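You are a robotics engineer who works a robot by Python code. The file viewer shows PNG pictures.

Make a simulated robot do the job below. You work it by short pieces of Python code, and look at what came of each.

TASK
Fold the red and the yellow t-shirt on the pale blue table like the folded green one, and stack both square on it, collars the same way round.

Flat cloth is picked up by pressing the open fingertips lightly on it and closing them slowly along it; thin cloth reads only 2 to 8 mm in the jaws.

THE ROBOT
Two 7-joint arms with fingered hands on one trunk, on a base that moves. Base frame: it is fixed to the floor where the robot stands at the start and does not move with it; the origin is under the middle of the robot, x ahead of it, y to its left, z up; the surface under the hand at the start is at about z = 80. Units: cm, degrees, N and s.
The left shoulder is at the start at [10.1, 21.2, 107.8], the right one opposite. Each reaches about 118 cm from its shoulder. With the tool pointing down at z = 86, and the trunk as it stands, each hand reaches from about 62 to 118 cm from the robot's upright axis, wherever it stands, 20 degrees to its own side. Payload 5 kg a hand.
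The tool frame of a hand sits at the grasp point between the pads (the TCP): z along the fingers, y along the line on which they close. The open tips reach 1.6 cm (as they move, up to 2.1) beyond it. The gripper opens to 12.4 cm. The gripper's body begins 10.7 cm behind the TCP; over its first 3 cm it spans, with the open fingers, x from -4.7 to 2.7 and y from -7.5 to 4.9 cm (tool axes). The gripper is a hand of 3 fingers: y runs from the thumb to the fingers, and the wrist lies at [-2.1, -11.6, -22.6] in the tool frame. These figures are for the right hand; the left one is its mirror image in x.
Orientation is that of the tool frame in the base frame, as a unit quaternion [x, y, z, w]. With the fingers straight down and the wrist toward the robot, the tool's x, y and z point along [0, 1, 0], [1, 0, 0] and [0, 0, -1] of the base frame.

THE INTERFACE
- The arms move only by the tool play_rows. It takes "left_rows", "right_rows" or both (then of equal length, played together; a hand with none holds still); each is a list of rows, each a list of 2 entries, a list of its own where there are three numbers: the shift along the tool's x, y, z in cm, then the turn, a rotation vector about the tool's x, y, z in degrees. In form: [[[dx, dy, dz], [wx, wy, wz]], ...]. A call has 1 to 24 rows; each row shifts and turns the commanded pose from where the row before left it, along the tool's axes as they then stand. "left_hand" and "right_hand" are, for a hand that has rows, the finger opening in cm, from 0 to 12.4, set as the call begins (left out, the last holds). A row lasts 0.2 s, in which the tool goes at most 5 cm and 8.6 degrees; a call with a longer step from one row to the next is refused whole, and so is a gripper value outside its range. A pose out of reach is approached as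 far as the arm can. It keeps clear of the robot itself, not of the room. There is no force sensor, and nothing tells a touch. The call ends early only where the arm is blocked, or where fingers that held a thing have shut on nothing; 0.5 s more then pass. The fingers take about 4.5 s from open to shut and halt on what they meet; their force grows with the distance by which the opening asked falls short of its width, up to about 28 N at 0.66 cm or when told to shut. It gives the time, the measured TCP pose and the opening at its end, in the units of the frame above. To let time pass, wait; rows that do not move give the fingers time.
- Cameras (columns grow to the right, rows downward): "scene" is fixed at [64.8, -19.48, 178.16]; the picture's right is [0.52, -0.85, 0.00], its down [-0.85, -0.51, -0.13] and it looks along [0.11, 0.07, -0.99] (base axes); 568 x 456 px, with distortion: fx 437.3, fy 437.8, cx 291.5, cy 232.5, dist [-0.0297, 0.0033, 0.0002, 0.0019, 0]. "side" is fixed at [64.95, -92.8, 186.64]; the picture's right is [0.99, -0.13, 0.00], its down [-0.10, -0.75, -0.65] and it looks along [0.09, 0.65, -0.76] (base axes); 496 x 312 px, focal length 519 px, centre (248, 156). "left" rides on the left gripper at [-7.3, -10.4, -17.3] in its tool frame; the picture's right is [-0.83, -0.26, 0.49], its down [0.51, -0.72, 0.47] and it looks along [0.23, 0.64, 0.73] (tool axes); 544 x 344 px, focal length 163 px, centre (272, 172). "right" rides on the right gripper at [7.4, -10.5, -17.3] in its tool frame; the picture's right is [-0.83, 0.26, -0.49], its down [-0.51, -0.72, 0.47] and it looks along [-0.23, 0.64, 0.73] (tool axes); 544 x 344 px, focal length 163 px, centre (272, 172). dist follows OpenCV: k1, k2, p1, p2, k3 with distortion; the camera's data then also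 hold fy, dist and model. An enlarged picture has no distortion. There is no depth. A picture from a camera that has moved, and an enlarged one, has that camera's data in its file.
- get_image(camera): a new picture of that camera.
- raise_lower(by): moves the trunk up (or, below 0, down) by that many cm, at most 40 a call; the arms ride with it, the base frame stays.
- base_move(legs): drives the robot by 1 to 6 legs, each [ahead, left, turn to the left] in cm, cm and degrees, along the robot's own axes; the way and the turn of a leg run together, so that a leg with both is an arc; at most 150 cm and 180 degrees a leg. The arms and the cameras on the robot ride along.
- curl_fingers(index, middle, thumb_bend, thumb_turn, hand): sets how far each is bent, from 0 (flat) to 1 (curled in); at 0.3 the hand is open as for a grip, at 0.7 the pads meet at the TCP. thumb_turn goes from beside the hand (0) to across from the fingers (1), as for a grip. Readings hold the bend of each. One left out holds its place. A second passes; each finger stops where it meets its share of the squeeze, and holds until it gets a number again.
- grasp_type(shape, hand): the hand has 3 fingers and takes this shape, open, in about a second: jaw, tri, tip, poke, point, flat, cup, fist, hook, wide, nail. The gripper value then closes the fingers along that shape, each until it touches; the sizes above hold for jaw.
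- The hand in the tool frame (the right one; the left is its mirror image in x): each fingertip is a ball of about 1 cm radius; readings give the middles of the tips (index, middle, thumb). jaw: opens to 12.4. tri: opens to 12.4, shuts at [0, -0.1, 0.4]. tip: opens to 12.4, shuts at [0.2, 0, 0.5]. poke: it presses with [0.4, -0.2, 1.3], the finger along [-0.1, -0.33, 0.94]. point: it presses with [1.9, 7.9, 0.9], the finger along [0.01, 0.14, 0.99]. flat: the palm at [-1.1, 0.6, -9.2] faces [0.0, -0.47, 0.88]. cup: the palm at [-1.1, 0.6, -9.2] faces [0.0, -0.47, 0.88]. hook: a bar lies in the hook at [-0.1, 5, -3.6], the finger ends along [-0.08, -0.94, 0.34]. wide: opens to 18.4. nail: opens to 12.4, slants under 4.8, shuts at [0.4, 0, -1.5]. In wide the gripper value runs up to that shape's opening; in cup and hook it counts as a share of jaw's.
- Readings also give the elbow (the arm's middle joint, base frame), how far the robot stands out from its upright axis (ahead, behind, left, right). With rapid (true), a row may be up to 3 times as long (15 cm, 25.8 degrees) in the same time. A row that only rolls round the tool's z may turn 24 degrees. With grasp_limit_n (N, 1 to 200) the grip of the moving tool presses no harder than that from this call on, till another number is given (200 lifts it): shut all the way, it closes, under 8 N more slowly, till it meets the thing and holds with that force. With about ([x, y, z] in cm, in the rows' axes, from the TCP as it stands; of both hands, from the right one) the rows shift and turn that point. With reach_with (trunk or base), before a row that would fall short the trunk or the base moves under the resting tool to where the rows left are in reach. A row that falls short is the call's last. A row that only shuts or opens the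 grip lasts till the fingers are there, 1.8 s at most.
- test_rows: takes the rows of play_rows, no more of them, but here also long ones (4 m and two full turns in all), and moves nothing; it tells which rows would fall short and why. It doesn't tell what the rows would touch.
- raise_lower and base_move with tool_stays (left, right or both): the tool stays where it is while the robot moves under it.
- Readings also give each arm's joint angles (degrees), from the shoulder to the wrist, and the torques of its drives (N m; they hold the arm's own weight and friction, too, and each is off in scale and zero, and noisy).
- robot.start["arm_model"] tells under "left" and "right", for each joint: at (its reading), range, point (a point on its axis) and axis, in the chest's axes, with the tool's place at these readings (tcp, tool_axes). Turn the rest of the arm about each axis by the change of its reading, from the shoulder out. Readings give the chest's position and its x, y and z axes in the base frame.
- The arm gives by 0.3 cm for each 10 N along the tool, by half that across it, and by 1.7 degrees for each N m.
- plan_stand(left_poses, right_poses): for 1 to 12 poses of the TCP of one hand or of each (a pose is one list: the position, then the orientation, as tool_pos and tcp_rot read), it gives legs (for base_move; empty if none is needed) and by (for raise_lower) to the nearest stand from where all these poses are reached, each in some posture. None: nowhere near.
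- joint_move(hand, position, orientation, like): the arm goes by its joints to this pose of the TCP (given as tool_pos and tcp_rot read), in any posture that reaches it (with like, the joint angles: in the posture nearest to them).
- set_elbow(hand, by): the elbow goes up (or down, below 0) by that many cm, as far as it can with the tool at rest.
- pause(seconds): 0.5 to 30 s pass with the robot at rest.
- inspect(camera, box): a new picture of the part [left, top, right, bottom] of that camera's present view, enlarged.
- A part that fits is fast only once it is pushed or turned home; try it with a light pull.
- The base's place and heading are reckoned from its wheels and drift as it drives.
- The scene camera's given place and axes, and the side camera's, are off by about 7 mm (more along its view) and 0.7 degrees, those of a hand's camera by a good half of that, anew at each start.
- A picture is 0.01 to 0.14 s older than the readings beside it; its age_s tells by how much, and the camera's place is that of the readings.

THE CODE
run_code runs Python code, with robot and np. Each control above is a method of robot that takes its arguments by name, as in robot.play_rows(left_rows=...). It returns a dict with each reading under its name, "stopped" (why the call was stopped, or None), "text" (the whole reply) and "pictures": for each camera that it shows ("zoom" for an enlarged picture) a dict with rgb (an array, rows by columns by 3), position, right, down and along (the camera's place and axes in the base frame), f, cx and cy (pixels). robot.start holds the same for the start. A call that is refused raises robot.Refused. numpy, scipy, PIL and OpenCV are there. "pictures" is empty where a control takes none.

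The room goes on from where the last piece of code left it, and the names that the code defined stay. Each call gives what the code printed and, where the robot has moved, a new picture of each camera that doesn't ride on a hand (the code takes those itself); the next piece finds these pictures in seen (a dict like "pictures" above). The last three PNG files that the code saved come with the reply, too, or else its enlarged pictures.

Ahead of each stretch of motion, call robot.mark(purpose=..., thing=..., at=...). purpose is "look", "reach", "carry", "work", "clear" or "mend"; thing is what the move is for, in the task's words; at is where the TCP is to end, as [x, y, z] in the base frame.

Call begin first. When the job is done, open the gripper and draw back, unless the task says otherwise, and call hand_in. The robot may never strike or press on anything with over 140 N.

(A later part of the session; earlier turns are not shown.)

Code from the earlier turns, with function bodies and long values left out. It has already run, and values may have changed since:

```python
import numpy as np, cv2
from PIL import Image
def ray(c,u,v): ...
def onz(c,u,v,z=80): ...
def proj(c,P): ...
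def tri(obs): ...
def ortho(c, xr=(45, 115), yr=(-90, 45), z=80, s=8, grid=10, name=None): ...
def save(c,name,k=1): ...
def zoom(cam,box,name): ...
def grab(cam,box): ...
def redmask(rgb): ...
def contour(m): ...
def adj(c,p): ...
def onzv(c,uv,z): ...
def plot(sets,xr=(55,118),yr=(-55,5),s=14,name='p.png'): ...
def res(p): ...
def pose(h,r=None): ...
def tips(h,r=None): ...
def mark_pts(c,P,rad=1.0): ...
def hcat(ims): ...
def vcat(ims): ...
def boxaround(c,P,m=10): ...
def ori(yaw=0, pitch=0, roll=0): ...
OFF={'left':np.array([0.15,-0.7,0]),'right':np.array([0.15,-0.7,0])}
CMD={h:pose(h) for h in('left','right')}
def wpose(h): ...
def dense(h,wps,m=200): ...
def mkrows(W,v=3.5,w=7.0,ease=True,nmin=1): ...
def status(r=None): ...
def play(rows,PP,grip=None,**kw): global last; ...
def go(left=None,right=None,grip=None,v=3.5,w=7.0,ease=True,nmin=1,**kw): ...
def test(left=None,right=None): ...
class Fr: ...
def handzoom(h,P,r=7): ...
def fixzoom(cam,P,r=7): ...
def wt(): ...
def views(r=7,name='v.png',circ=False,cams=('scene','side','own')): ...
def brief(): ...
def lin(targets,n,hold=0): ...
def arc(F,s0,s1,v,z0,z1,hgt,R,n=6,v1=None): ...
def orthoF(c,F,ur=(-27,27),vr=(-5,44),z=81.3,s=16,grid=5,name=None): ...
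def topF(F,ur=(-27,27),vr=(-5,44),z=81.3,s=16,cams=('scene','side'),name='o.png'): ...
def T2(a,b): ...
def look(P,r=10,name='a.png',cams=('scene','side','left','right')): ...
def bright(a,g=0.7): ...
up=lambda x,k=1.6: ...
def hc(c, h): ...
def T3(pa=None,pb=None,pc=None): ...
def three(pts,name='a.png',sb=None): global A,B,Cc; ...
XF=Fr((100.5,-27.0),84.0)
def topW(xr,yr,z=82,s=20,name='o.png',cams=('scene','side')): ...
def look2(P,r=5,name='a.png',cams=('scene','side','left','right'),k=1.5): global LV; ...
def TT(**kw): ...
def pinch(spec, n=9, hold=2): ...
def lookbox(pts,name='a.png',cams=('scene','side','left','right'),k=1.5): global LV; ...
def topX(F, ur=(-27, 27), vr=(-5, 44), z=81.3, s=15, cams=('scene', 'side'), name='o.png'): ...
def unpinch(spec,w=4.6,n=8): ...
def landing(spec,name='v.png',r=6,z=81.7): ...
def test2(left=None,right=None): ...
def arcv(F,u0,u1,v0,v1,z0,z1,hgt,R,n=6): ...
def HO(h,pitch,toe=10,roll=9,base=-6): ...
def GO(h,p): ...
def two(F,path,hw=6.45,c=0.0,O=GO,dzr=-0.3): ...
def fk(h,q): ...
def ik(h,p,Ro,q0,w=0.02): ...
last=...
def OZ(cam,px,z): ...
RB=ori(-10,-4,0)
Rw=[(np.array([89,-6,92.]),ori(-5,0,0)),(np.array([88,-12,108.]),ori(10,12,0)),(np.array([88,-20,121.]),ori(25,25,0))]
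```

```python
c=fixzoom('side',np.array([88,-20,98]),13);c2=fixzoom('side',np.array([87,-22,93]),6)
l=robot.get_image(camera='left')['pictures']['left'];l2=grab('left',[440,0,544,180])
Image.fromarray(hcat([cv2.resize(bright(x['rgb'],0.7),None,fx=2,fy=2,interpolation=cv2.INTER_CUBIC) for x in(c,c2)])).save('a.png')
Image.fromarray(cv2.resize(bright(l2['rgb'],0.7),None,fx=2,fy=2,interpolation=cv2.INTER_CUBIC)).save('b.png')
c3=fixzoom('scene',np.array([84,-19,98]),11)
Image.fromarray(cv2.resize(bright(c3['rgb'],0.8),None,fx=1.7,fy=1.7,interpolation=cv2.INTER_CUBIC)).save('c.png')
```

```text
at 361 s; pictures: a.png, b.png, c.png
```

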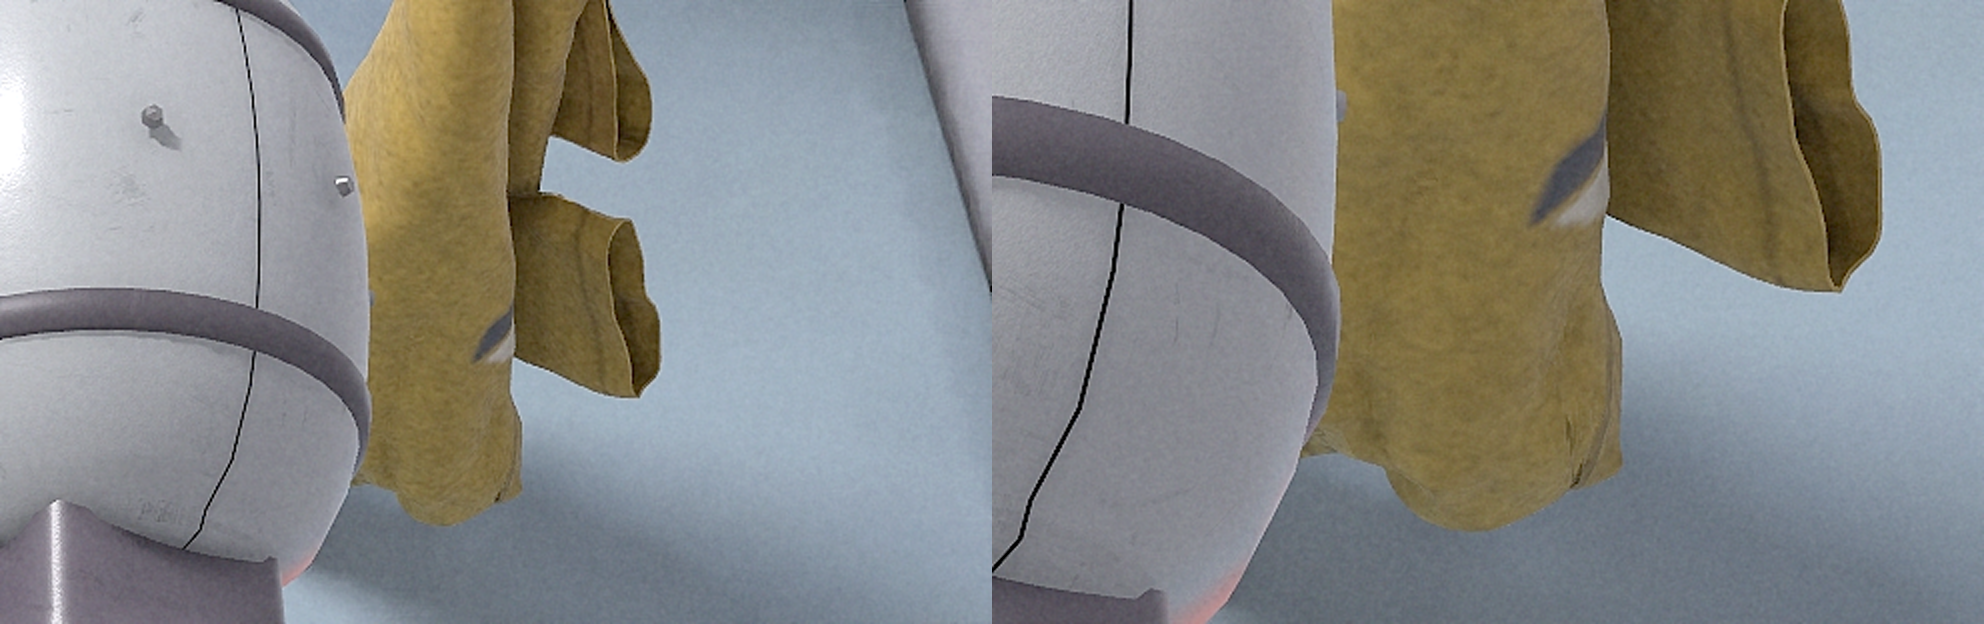

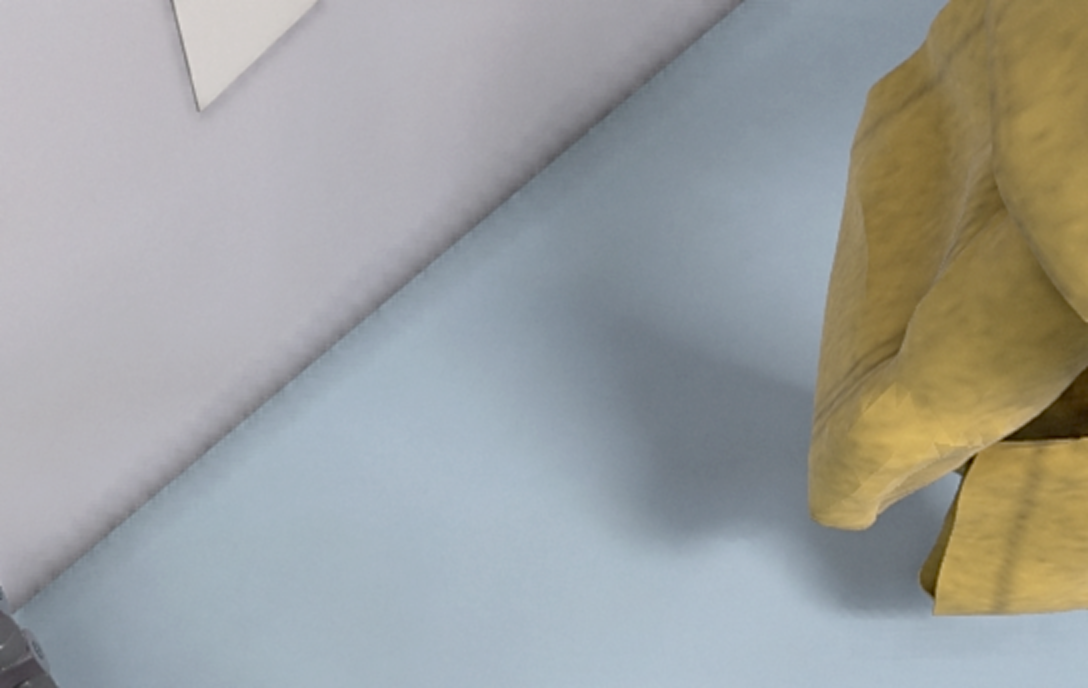

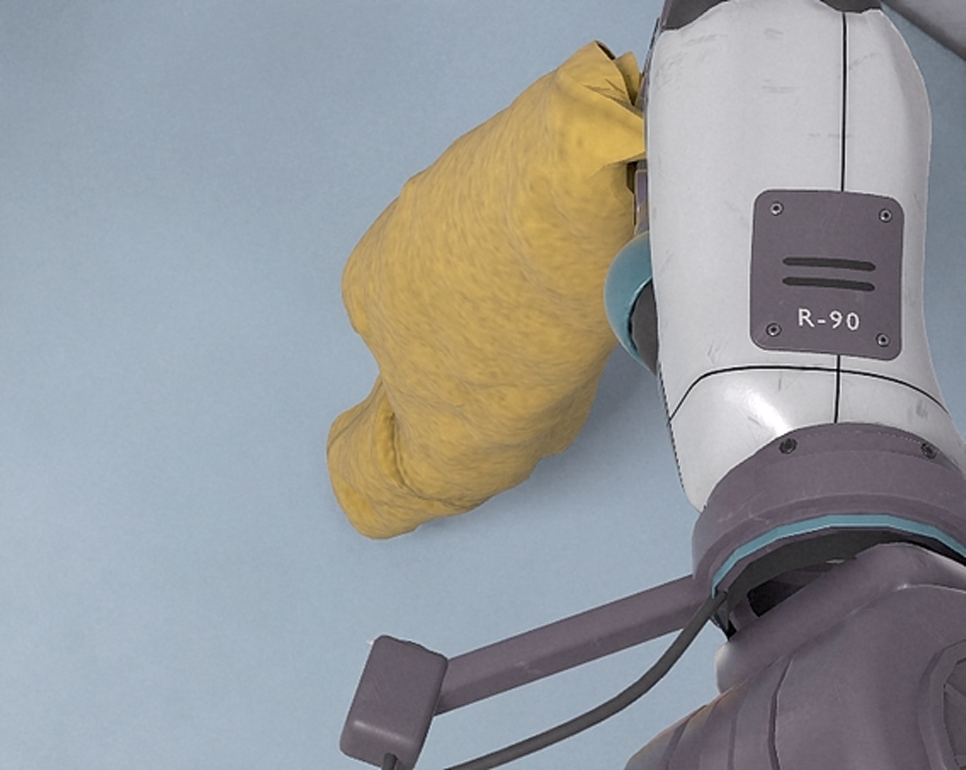

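```python
Rw=[(np.array([85,-22,128.]),ori(45,26,0)),(np.array([78,-28,130.]),ori(100,27,0)),(np.array([70,-33,130.]),ori(155,27,0)),(np.array([64,-36,129.]),ori(200,27,0))]
Rw2=[(np.array([72,-32,112.]),ori(200,27,0)),(np.array([86,-25,96.]),ori(200,27,0)),(np.array([97,-19,84.]),ori(200,27,0))]
r=test2(right=Rw+Rw2)
q=np.array(last['right_joint angles'])
for p,R in Rw+Rw2:
    q=ik('right',p+OFF['right'],R,q,0.05);a,_,pts=fk('right',q);print(q.round(),(a-p).round(1),'elb',pts[3].round(),'wr',pts[5].round())
```

```text
right hand would fall short: row 4, 5, 6, 7 (row 4: joint 5, 6 at its end (1 is at the shoulder); short by 4.4 cm and 31.0 degrees; no clear posture reaches the last pose from here; it does with the base 30.0 cm ahead and 0.0 to the left; with reach_with the robot looks for a place from which the rows are in reach)
right fingertips at the last pose, as now bent (base frame): [[96.0, -20.4, 83.9], [96.0, -18.2, 83.7], [97.6, -19.3, 83.2]]
[126.  31. -72. 108.  64. -57.  42.] [ 0.  -0.5 -0.1] elb [ 61. -79. 128.] wr [ 72. -38. 143.]
[107.  24. -42.  94. 113. -78. -27.] [-0.2 -0.4  0. ] elb [ 63. -75. 115.] wr [ 83. -48. 145.]
[ 108.   13.  -42.   79.  143. -115.  -54.] [-0.2 -0.5 -0.1] elb [ 66. -66. 116.] wr [ 89. -41. 145.]
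[ 139.   23.  -89.   92.  164. -115. -104.] [-2.1  0.4 -1.7] elb [ 61. -72. 138.] wr [ 79. -32. 145.]
[ 146.    5. -125.   77.  163. -115. -140.] [-1.  -0.7 -0.5] elb [ 62. -58. 142.] wr [ 89. -25. 128.]
[ 132.  -15. -147.   42.  164. -115. -162.] [-2.3 -1.5 -0.3] elb [ 64. -43. 130.] wr [ 99. -20. 115.]
[ 114.  -23. -147.   11.  152. -114. -172.] [-6.6 -3.8  1.2] elb [ 62. -37. 115.] wr [101. -18. 108.]
at 361 s; pictures: scene, side
```

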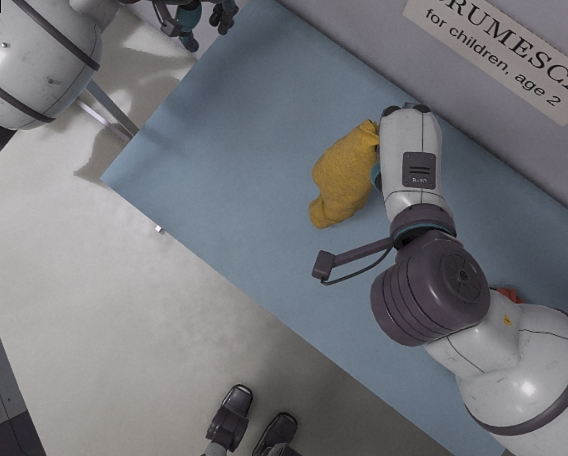

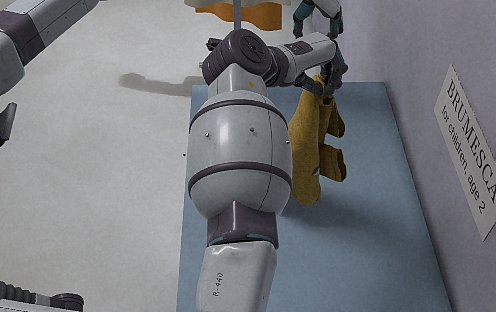

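```python
Rw=[(np.array([85,-22,127.]),ori(35,5,0)),(np.array([78,-28,128.]),ori(90,-15,0)),(np.array([70,-33,128.]),ori(150,-25,0)),(np.array([64,-36,127.]),ori(200,-27,0))]
Rw2=[(np.array([72,-32,112.]),ori(200,-27,0)),(np.array([86,-25,96.]),ori(200,-27,0)),(np.array([96,-20,85.]),ori(195,-27,0))]
r=test2(right=Rw+Rw2)
q=np.array(last['right_joint angles'])
for p,R in Rw+Rw2:
    q=ik('right',p+OFF['right'],R,q,0.05);a,_,pts=fk('right',q);print(q.round(),(a-p).round(1),'elb',pts[3].round(),'wr',pts[5].round())
```

```text
every row is in reach
right fingertips at the last pose, as now bent (base frame): [[95.4, -21.1, 83.9], [95.5, -19.1, 84.5], [96.9, -20.2, 85.0]]
[129.  22. -71.  97.  74. -79.  42.] [ 0.  -0.6 -0.1] elb [ 63. -72. 132.] wr [ 75. -32. 148.]
[ 126.   18.  -61.   87.  102. -100.  -15.] [-0.1 -0.5 -0.1] elb [ 65. -69. 129.] wr [ 80. -34. 153.]
[ 126.   18.  -60.   98.  115. -115.  -59.] [-0.  -0.5 -0. ] elb [ 65. -69. 130.] wr [ 72. -32. 153.]
[ 132.   26.  -65.  111.  124. -115. -102.] [-0.  -0.5 -0.1] elb [ 62. -75. 134.] wr [ 63. -35. 152.]
[ 122.   23.  -75.  107.  108. -109. -112.] [ 0.  -0.6  0.1] elb [ 64. -73. 126.] wr [ 71. -31. 137.]
[ 114.   12.  -85.   82.   93. -100. -129.] [-0.1 -0.7  0.1] elb [ 66. -64. 119.] wr [ 85. -24. 121.]
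[ 109.   -1.  -89.   53.   88.  -92. -141.] [-0.2 -0.8  0.1] elb [ 66. -52. 114.] wr [ 95. -19. 110.]
at 361 s; pictures: scene, side
```

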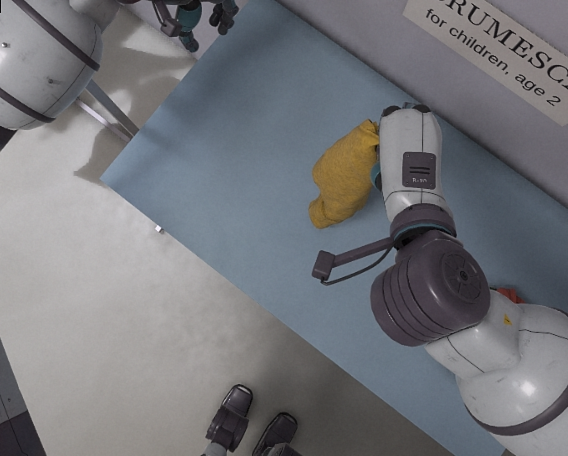

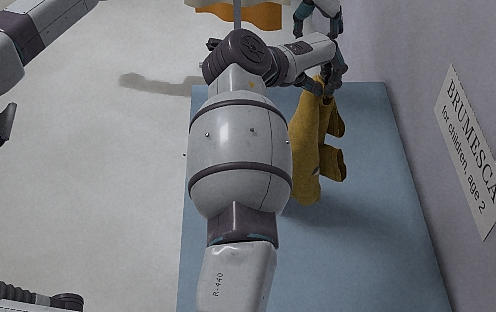

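```python
Rw=[(np.array([85,-22,124.5]),ori(40,5,0)),(np.array([78,-27,125.]),ori(95,-14,0)),(np.array([69,-32,125.]),ori(150,-22,0)),(np.array([61,-36,125.]),ori(200,-24,0))]
r=test2(right=Rw)
if 'every row' in r['text']:
    robot.mark(purpose="carry",thing="yellow t-shirt, turn it and lay it face down",at=[96,-20,85])
    go(right=Rw,v=3.2,w=7);status()
    lookbox([np.array([x,y,z]) for x in(54,76) for y in(-46,-26) for z in(81,122)])
```

```text
every row is in reach
right fingertips at the last pose, as now bent (base frame): [[60.4, -37.2, 123.9], [60.3, -35.1, 124.4], [61.9, -36.1, 124.9]]
left world [ 95.84  16.97 104.34] err [-0.16 -0.03  0.34] 0.4deg grip 4.36 q [118.9, 61.4, -82.5, 72.9, 89.1, -68.7, -3.3] elb [45.59, 25.79, 122.7]
    tips [[98.5, 15.45, 103.38], [99.24, 17.75, 103.43], [92.64, 17.81, 104.48]] tau [39.57, 0.52, 15.4, 0.36, 0.4, 0.83, 0.24]
right world [ 60.86 -35.92 124.94] err [-0.14  0.08 -0.06] 0.1deg grip 0.0 q [143.1, 29.1, -79.8, 114.5, 131.6, -104.6, -107.8] elb [58.0, -77.22, 140.7]
    tips [[60.29, -36.46, 123.94], [60.3, -34.44, 124.7], [61.83, -35.65, 124.94]] tau [36.38, 0.94, 14.58, -7.33, -0.04, -0.87, 0.2]
left no view
at 371 s; pictures: scene, side, a.png
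```

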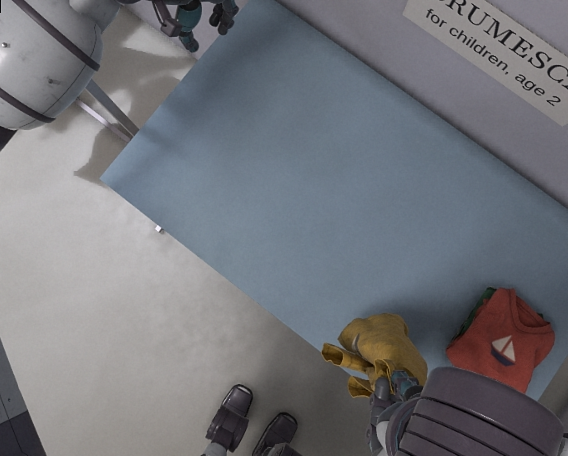

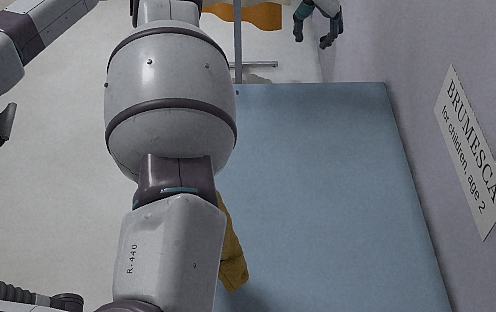

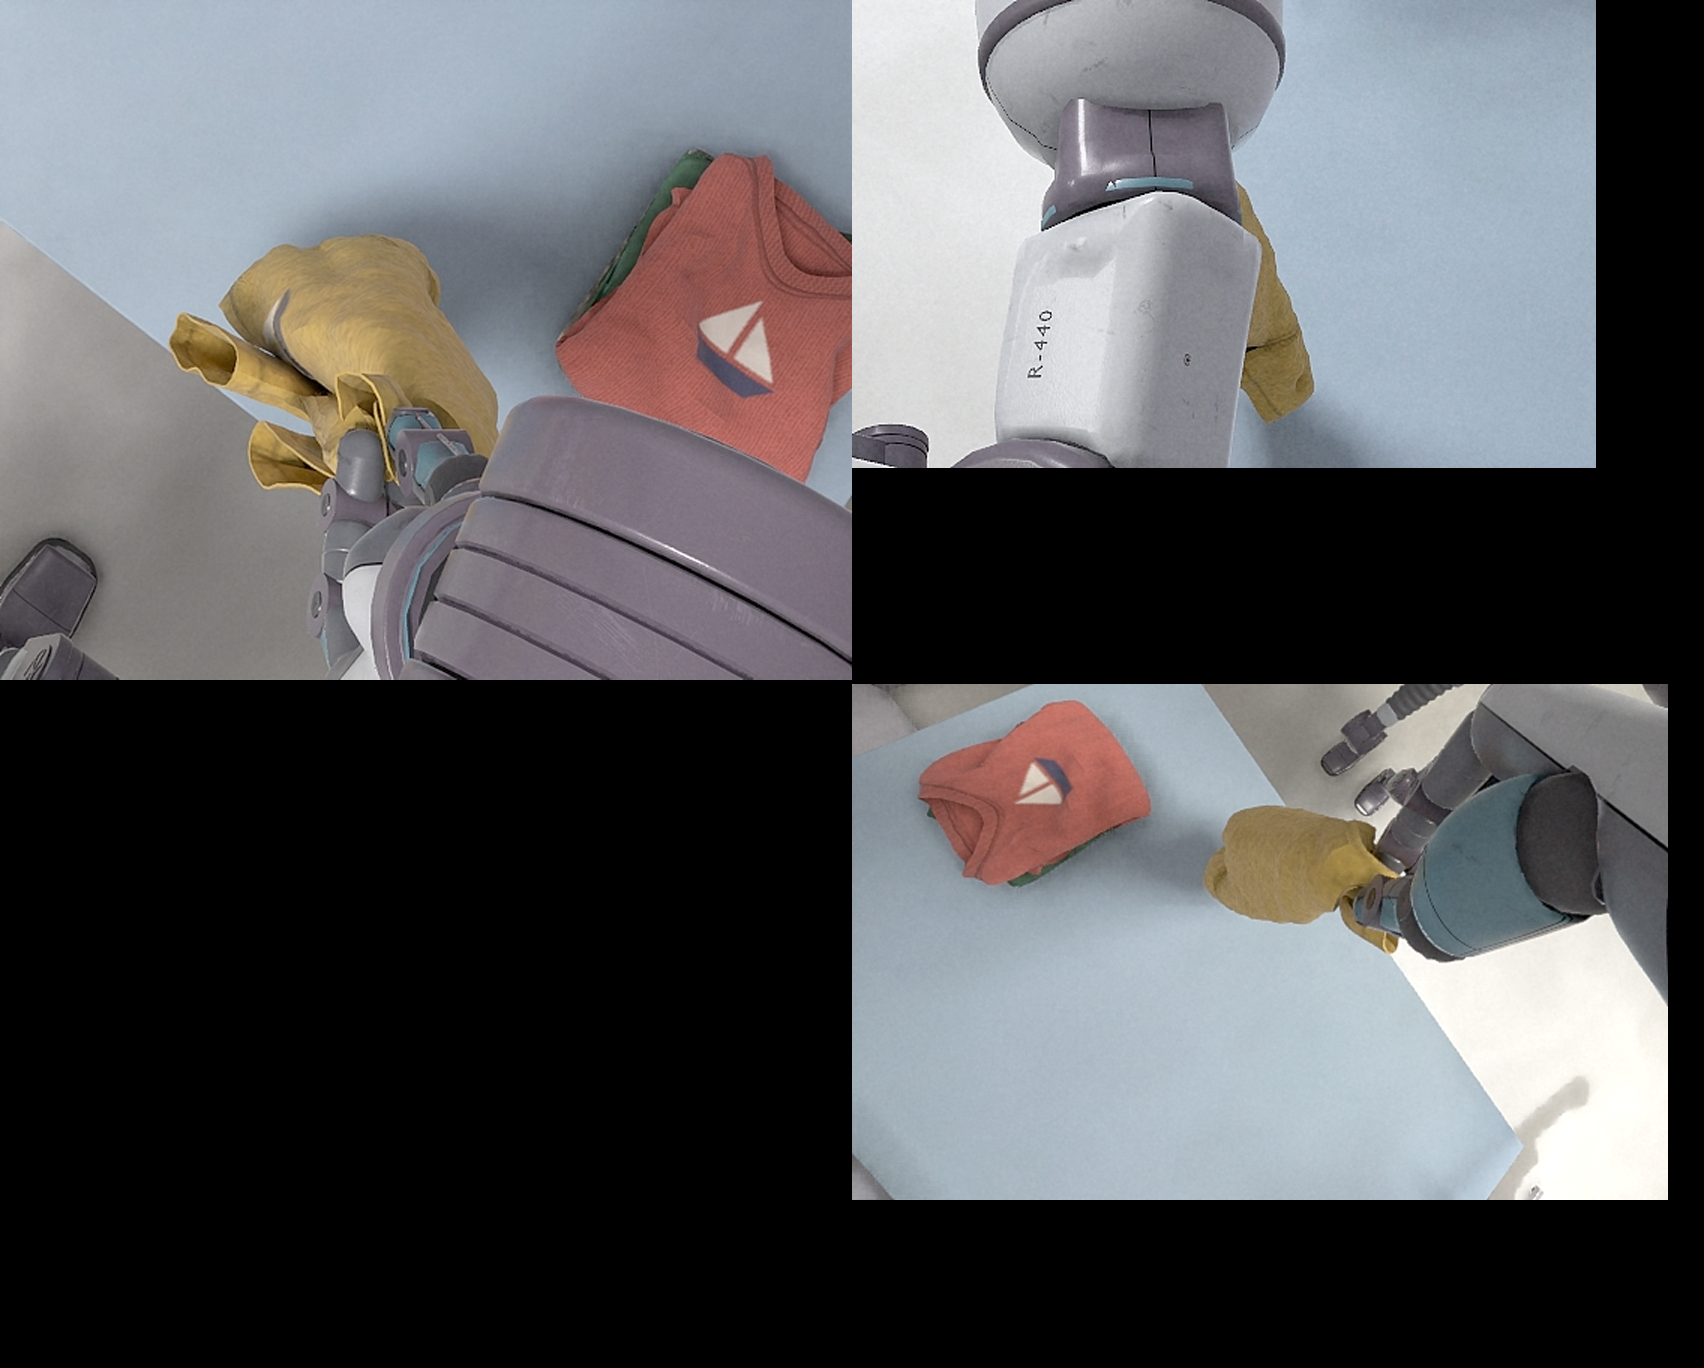

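```python
Rw=[(np.array([57,-34,121.5]),ori(200,-24,0)),(np.array([66,-32,120.]),ori(200,-24,0)),(np.array([77,-28,113.]),ori(200,-22,0)),(np.array([88,-23.5,100.]),ori(195,-22,0)),(np.array([95,-20.5,90.]),ori(185,-22,0)),(np.array([98,-19,85.]),ori(170,-22,0))]
r=test2(right=Rw)
if 'every row' in r['text']:
    go(right=Rw,v=3.2,w=7);status()
    topX(XF);lookbox([XF(u,v,z) for u in(-18,18) for v in(0,42) for z in(81,86)])
```

```text
every row is in reach
right fingertips at the last pose, as now bent (base frame): [[97.2, -19.7, 84.0], [98.3, -18.0, 84.6], [98.9, -19.8, 84.9]]
left world [ 95.86  16.9  104.33] err [-0.14 -0.1   0.33] 0.3deg grip 4.36 q [118.8, 61.4, -82.5, 72.9, 89.1, -68.7, -3.3] elb [45.6, 25.8, 122.7]
    tips [[98.52, 15.38, 103.37], [99.26, 17.67, 103.42], [92.67, 17.74, 104.47]] tau [39.21, 0.35, 15.37, -0.3, 0.5, 0.85, 0.2]
right world [ 97.81 -19.06  84.94] err [-0.19 -0.06 -0.06] 0.2deg grip 0.0 q [111.2, -13.1, -94.1, 26.3, 100.2, -92.5, -131.4] elb [64.41, -42.79, 115.99]
    tips [[97.01, -19.24, 83.97], [98.05, -17.5, 84.7], [98.78, -19.31, 84.9]] tau [54.95, -0.57, 7.72, -0.79, -0.17, -0.91, -0.01]
at 378 s; pictures: scene, side, o.png, a.png
```

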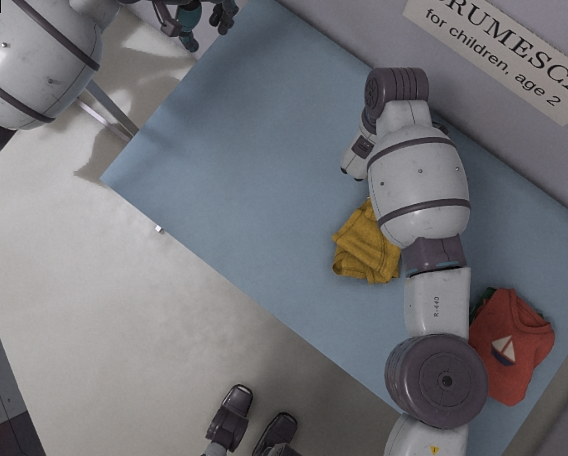

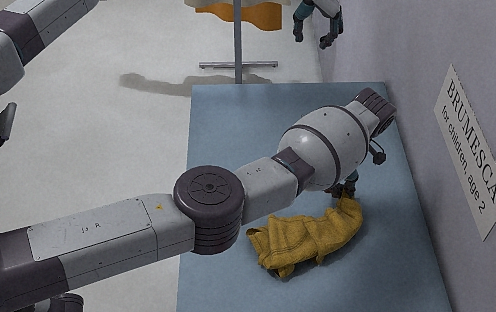

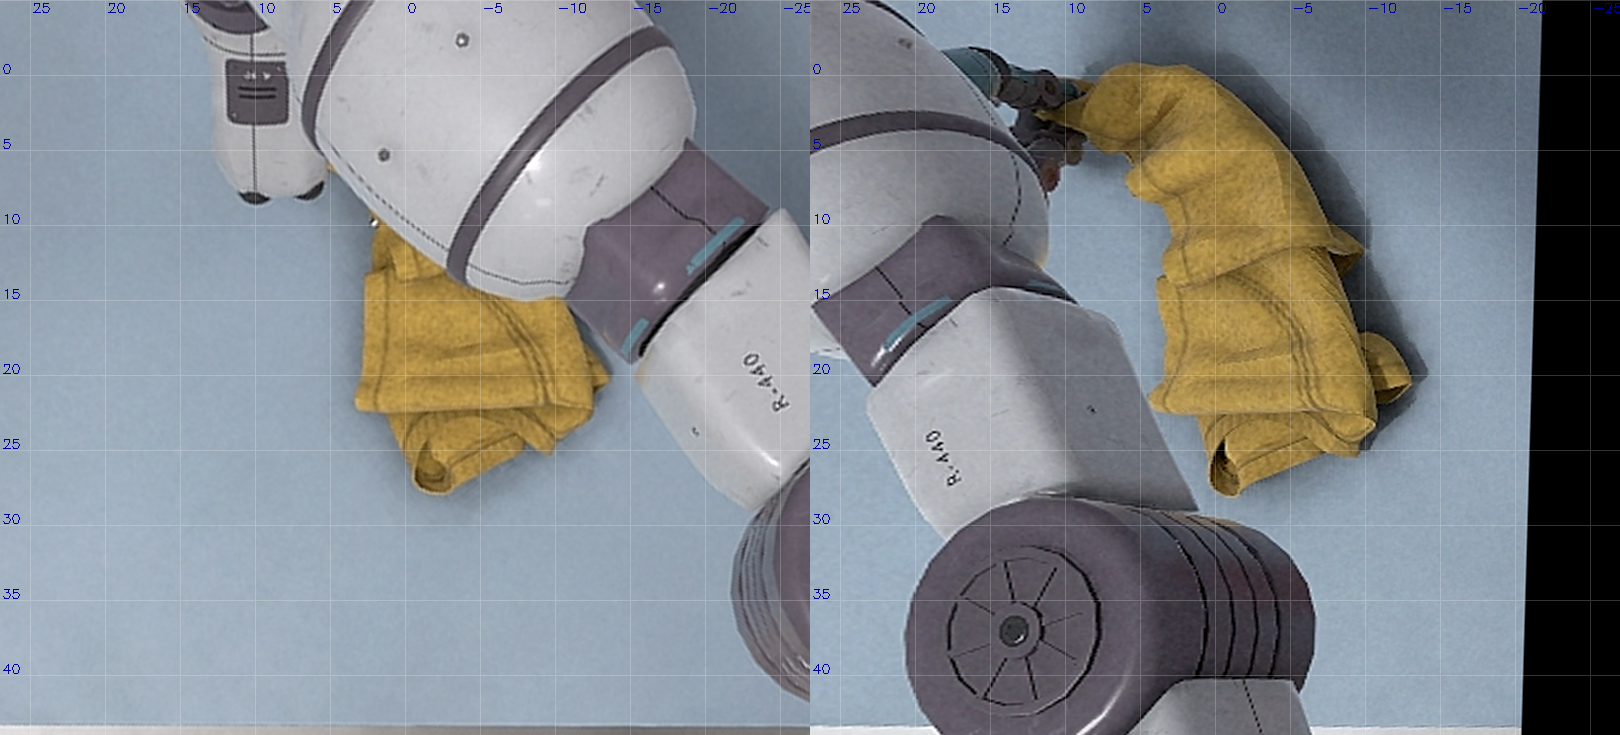

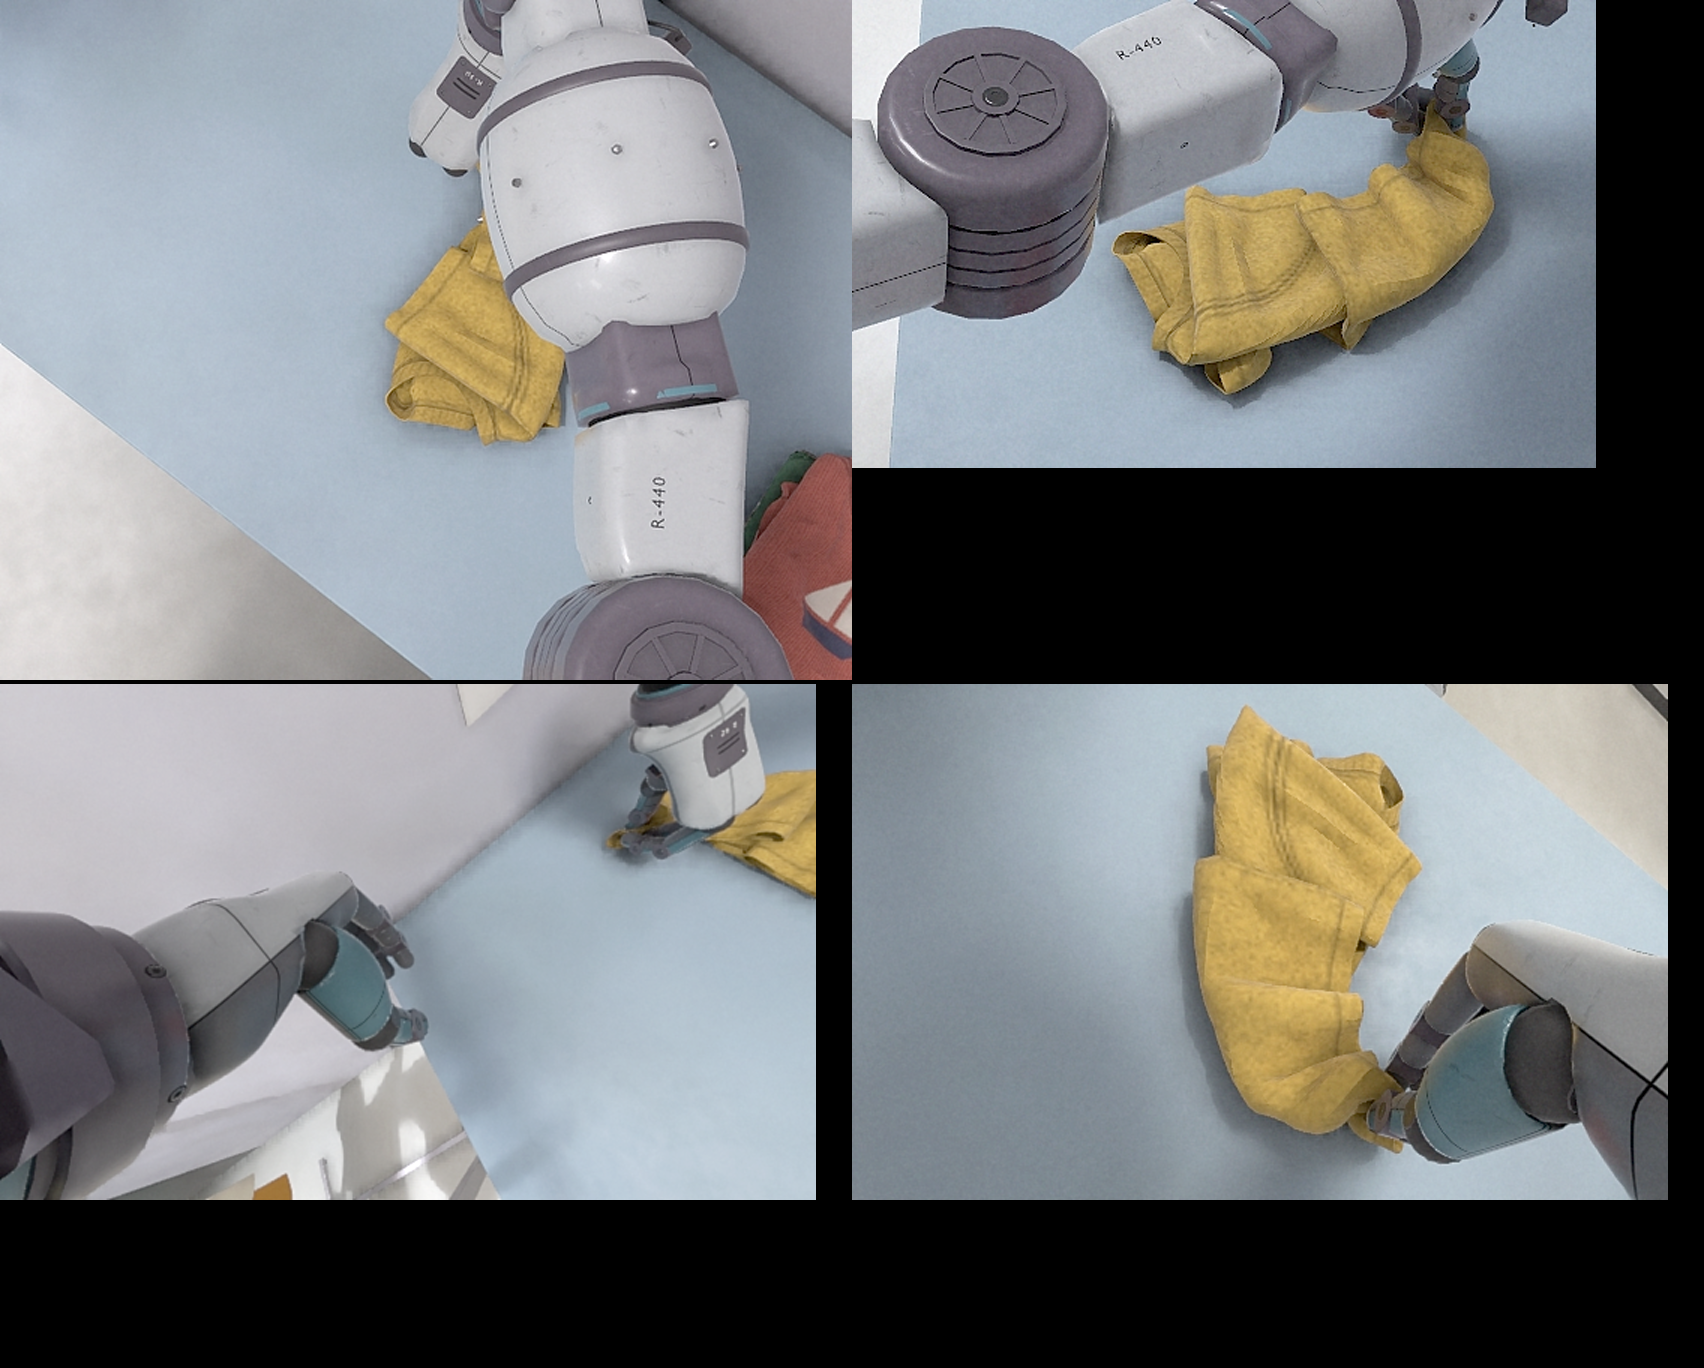

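```python
robot.mark(purpose="reach",thing="yellow t-shirt, cuffs",at=list(map(float,XF(8,20.5,85))))
p=CMD['right'][0]-OFF['right']
play(*lin({'right':(p+[0,0.5,0.3],ori(170,-22,0))},6),grip={'right':4.0})
Lw=[(np.array([94,13,103.]),ori(-30,0,0)),(np.array([88,3,98.]),ori(-65,15,0)),(XF(14,20.5,90),ori(-96,32,0))]
Rw=[(p+[-2,1.5,8],ori(160,-20,0)),(np.array([88,-32,100.]),ori(120,-10,0)),(XF(-21,20,98),ori(84,0,0))]
r=test2(Lw,Rw)
if 'every row' in r['text']:
    go(left=Lw,right=Rw,grip={'left':4.0,'right':4.6},v=3.5);status()
    topX(XF);lookbox([XF(u,v,z) for u in(-14,9) for v in(0,29) for z in(81,86)])
```

```text
every row is in reach
left fingertips at the last pose, as now bent (base frame): [[81.2, -14.5, 91.3], [83.6, -14.8, 91.4], [82.6, -9.0, 88.1]]
right fingertips at the last pose, as now bent (base frame): [[77.9, -43.3, 97.5], [80.3, -43.7, 97.6], [78.1, -49.5, 97.7]]
left world [ 81.5  -11.    90.08] err [-0.08 -0.07  0.08] 0.3deg grip 4.08 q [87.8, 57.1, -67.3, 82.4, 143.9, -71.6, -89.3] elb [44.99, 23.81, 108.59]
    tips [[80.43, -13.66, 91.24], [82.75, -13.93, 91.28], [81.76, -8.55, 88.11]] tau [38.0, 13.41, 15.03, 3.16, 1.99, -0.4, 0.35]
right world [ 78.25 -45.75  97.96] err [-0.16  0.04 -0.04] 0.2deg grip 4.64 q [112.8, 51.5, -84.6, 107.2, 106.5, -60.2, -33.9] elb [50.99, -92.11, 119.21]
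    tips [[77.83, -42.49, 97.51], [80.15, -42.76, 97.45], [77.86, -49.12, 97.72]] tau [39.36, 4.21, 18.2, 0.46, 0.47, 0.43, 0.14]
at 384 s; pictures: scene, side, o.png, a.png
```

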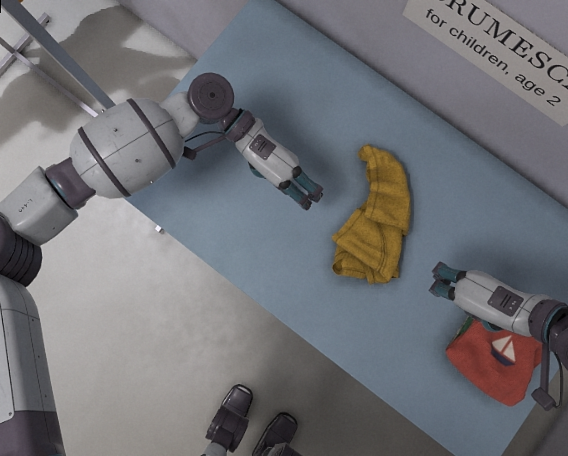

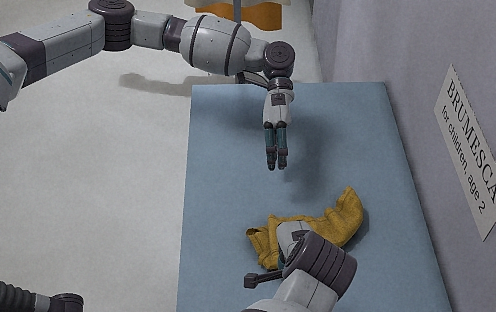

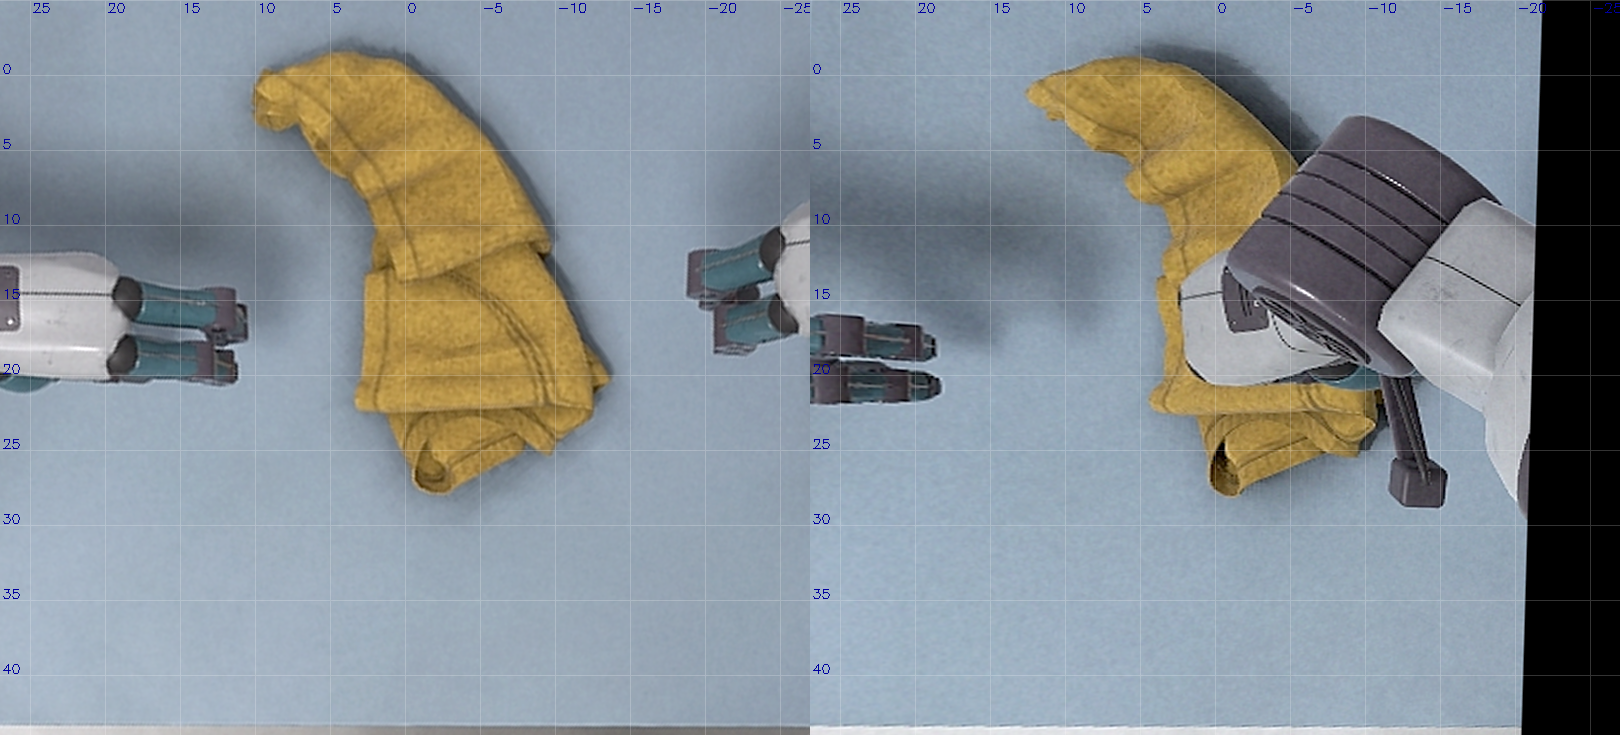

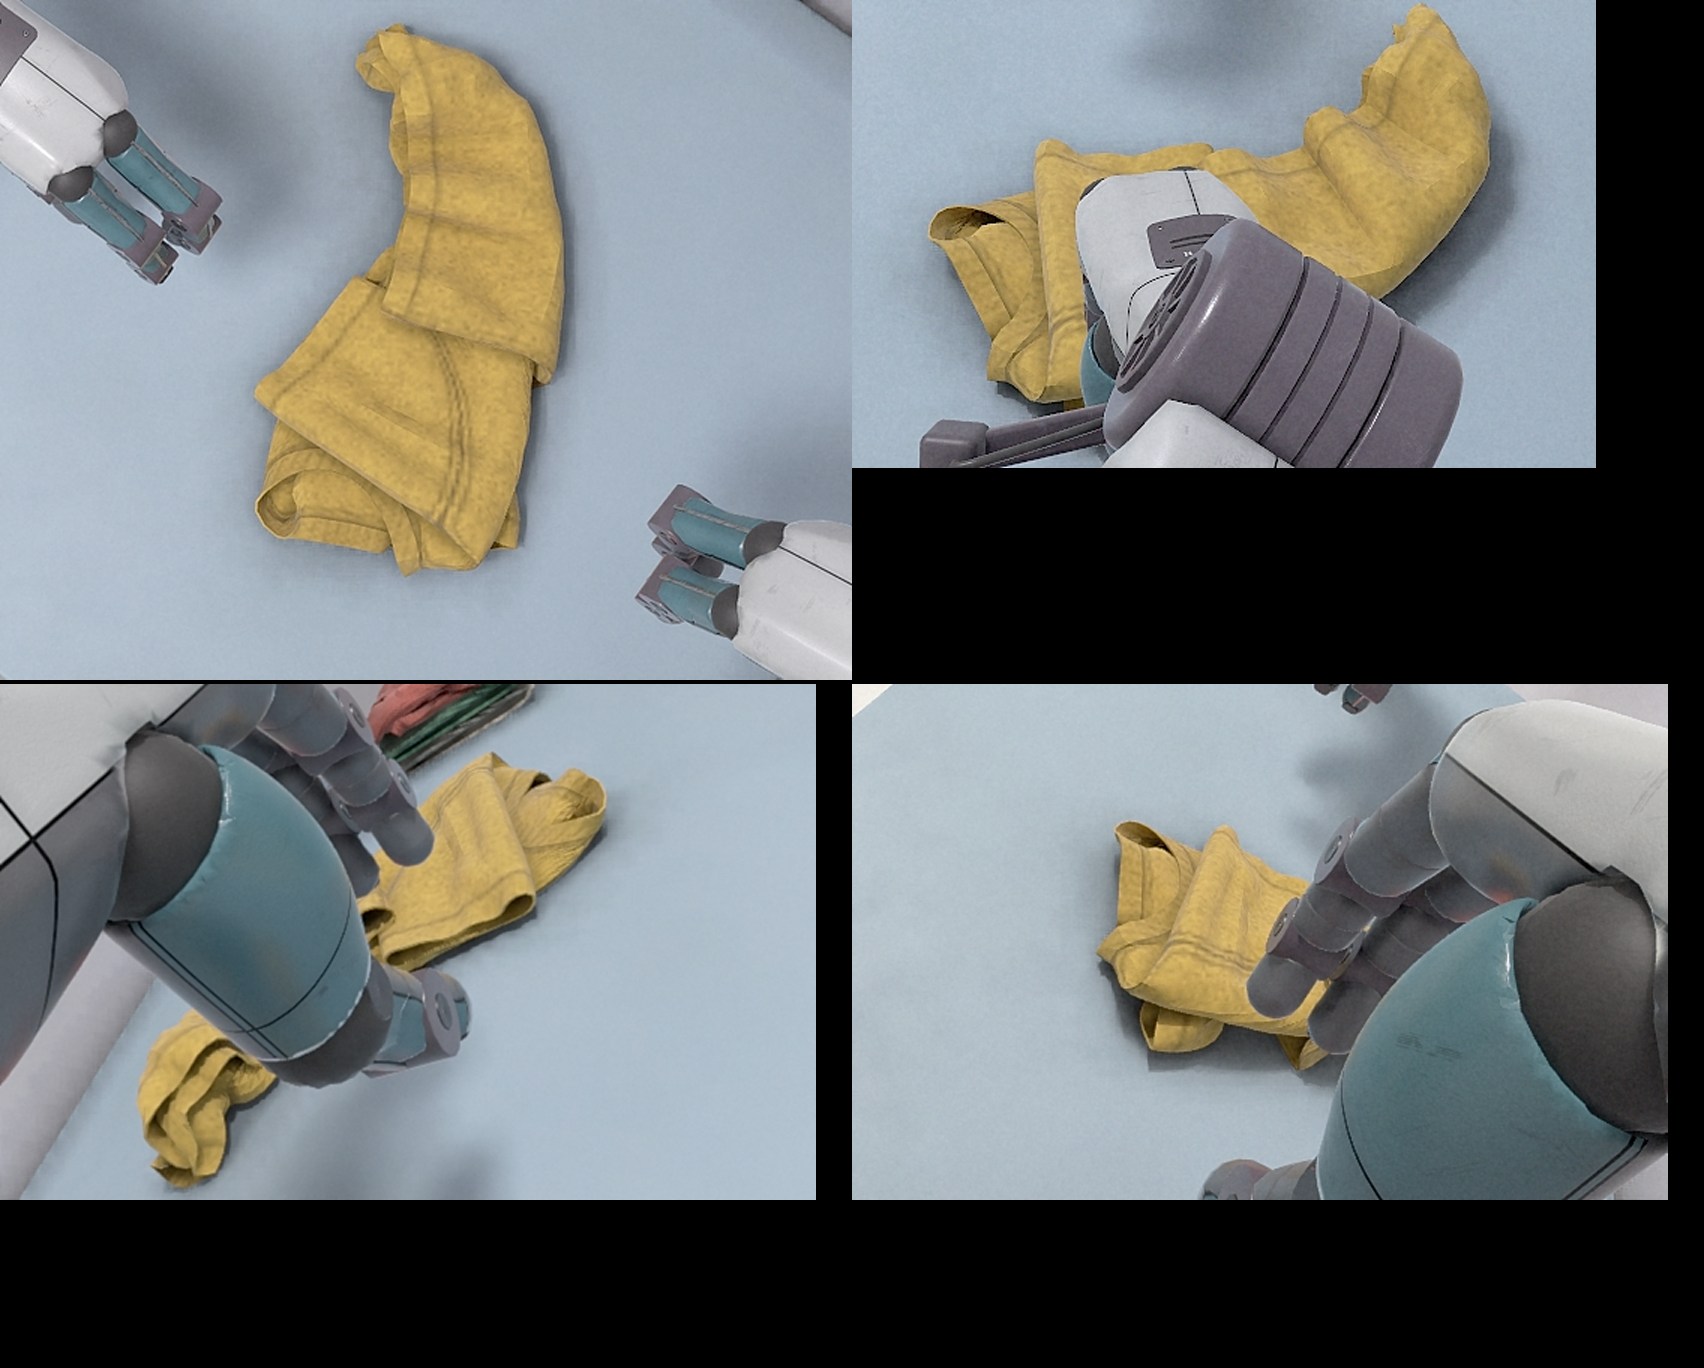

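```python
for nm,kw in dict(N1=dict(scene=(257,390),side=(1042,142),left=(534,900),right=(1225,826)),N1b=dict(scene=(257,390),left=(534,900)),N2=dict(scene=(358,279),left=(386,960)),T=dict(scene=(517,547),right=(1150,1051)),col=dict(scene=(256,508),side=(931,236),right=(1116,824)),sh=dict(scene=(477,562),right=(1137,988))).items():
    P,e=TT(**kw);print(nm,P,XF.inv(P),e)
look2(XF(2,19,82.5),r=5,cams=('left','scene'),name='a.png')
look2(XF(-11,20,82),r=5,cams=('right','scene'),name='b.png')
```

```text
N1 [78.7, -21.5, 82.6] [ 3.19114993 22.25548387] [[-1.5, 0.7], [-1.5, 0.7], [-0.4, -0.4], [1.9, 1.1]]
N1b [78.8, -21.6, 82.5] [ 3.10215058 22.14557883] [[-0.4, 0.6], [-0.8, 0.3]]
N2 [87.0, -23.2, 83.1] [ 2.36804895 13.82325375] [[-0.2, 0.5], [-0.6, 0.3]]
T [78.7, -38.5, 81.7] [-13.7157223   20.47849999] [[-1.6, 1.9], [2.4, 1.1]]
col [72.6, -25.0, 81.3] [-0.92730033 27.95621781] [[-2.9, 7.1], [-0.9, -4.7], [5.2, 5.5]]
sh [76.4, -36.6, 84.0] [-12.06654616  22.96450443] [[-1.9, 2.5], [3.0, 1.3]]
at 384 s; pictures: a.png, b.png
```

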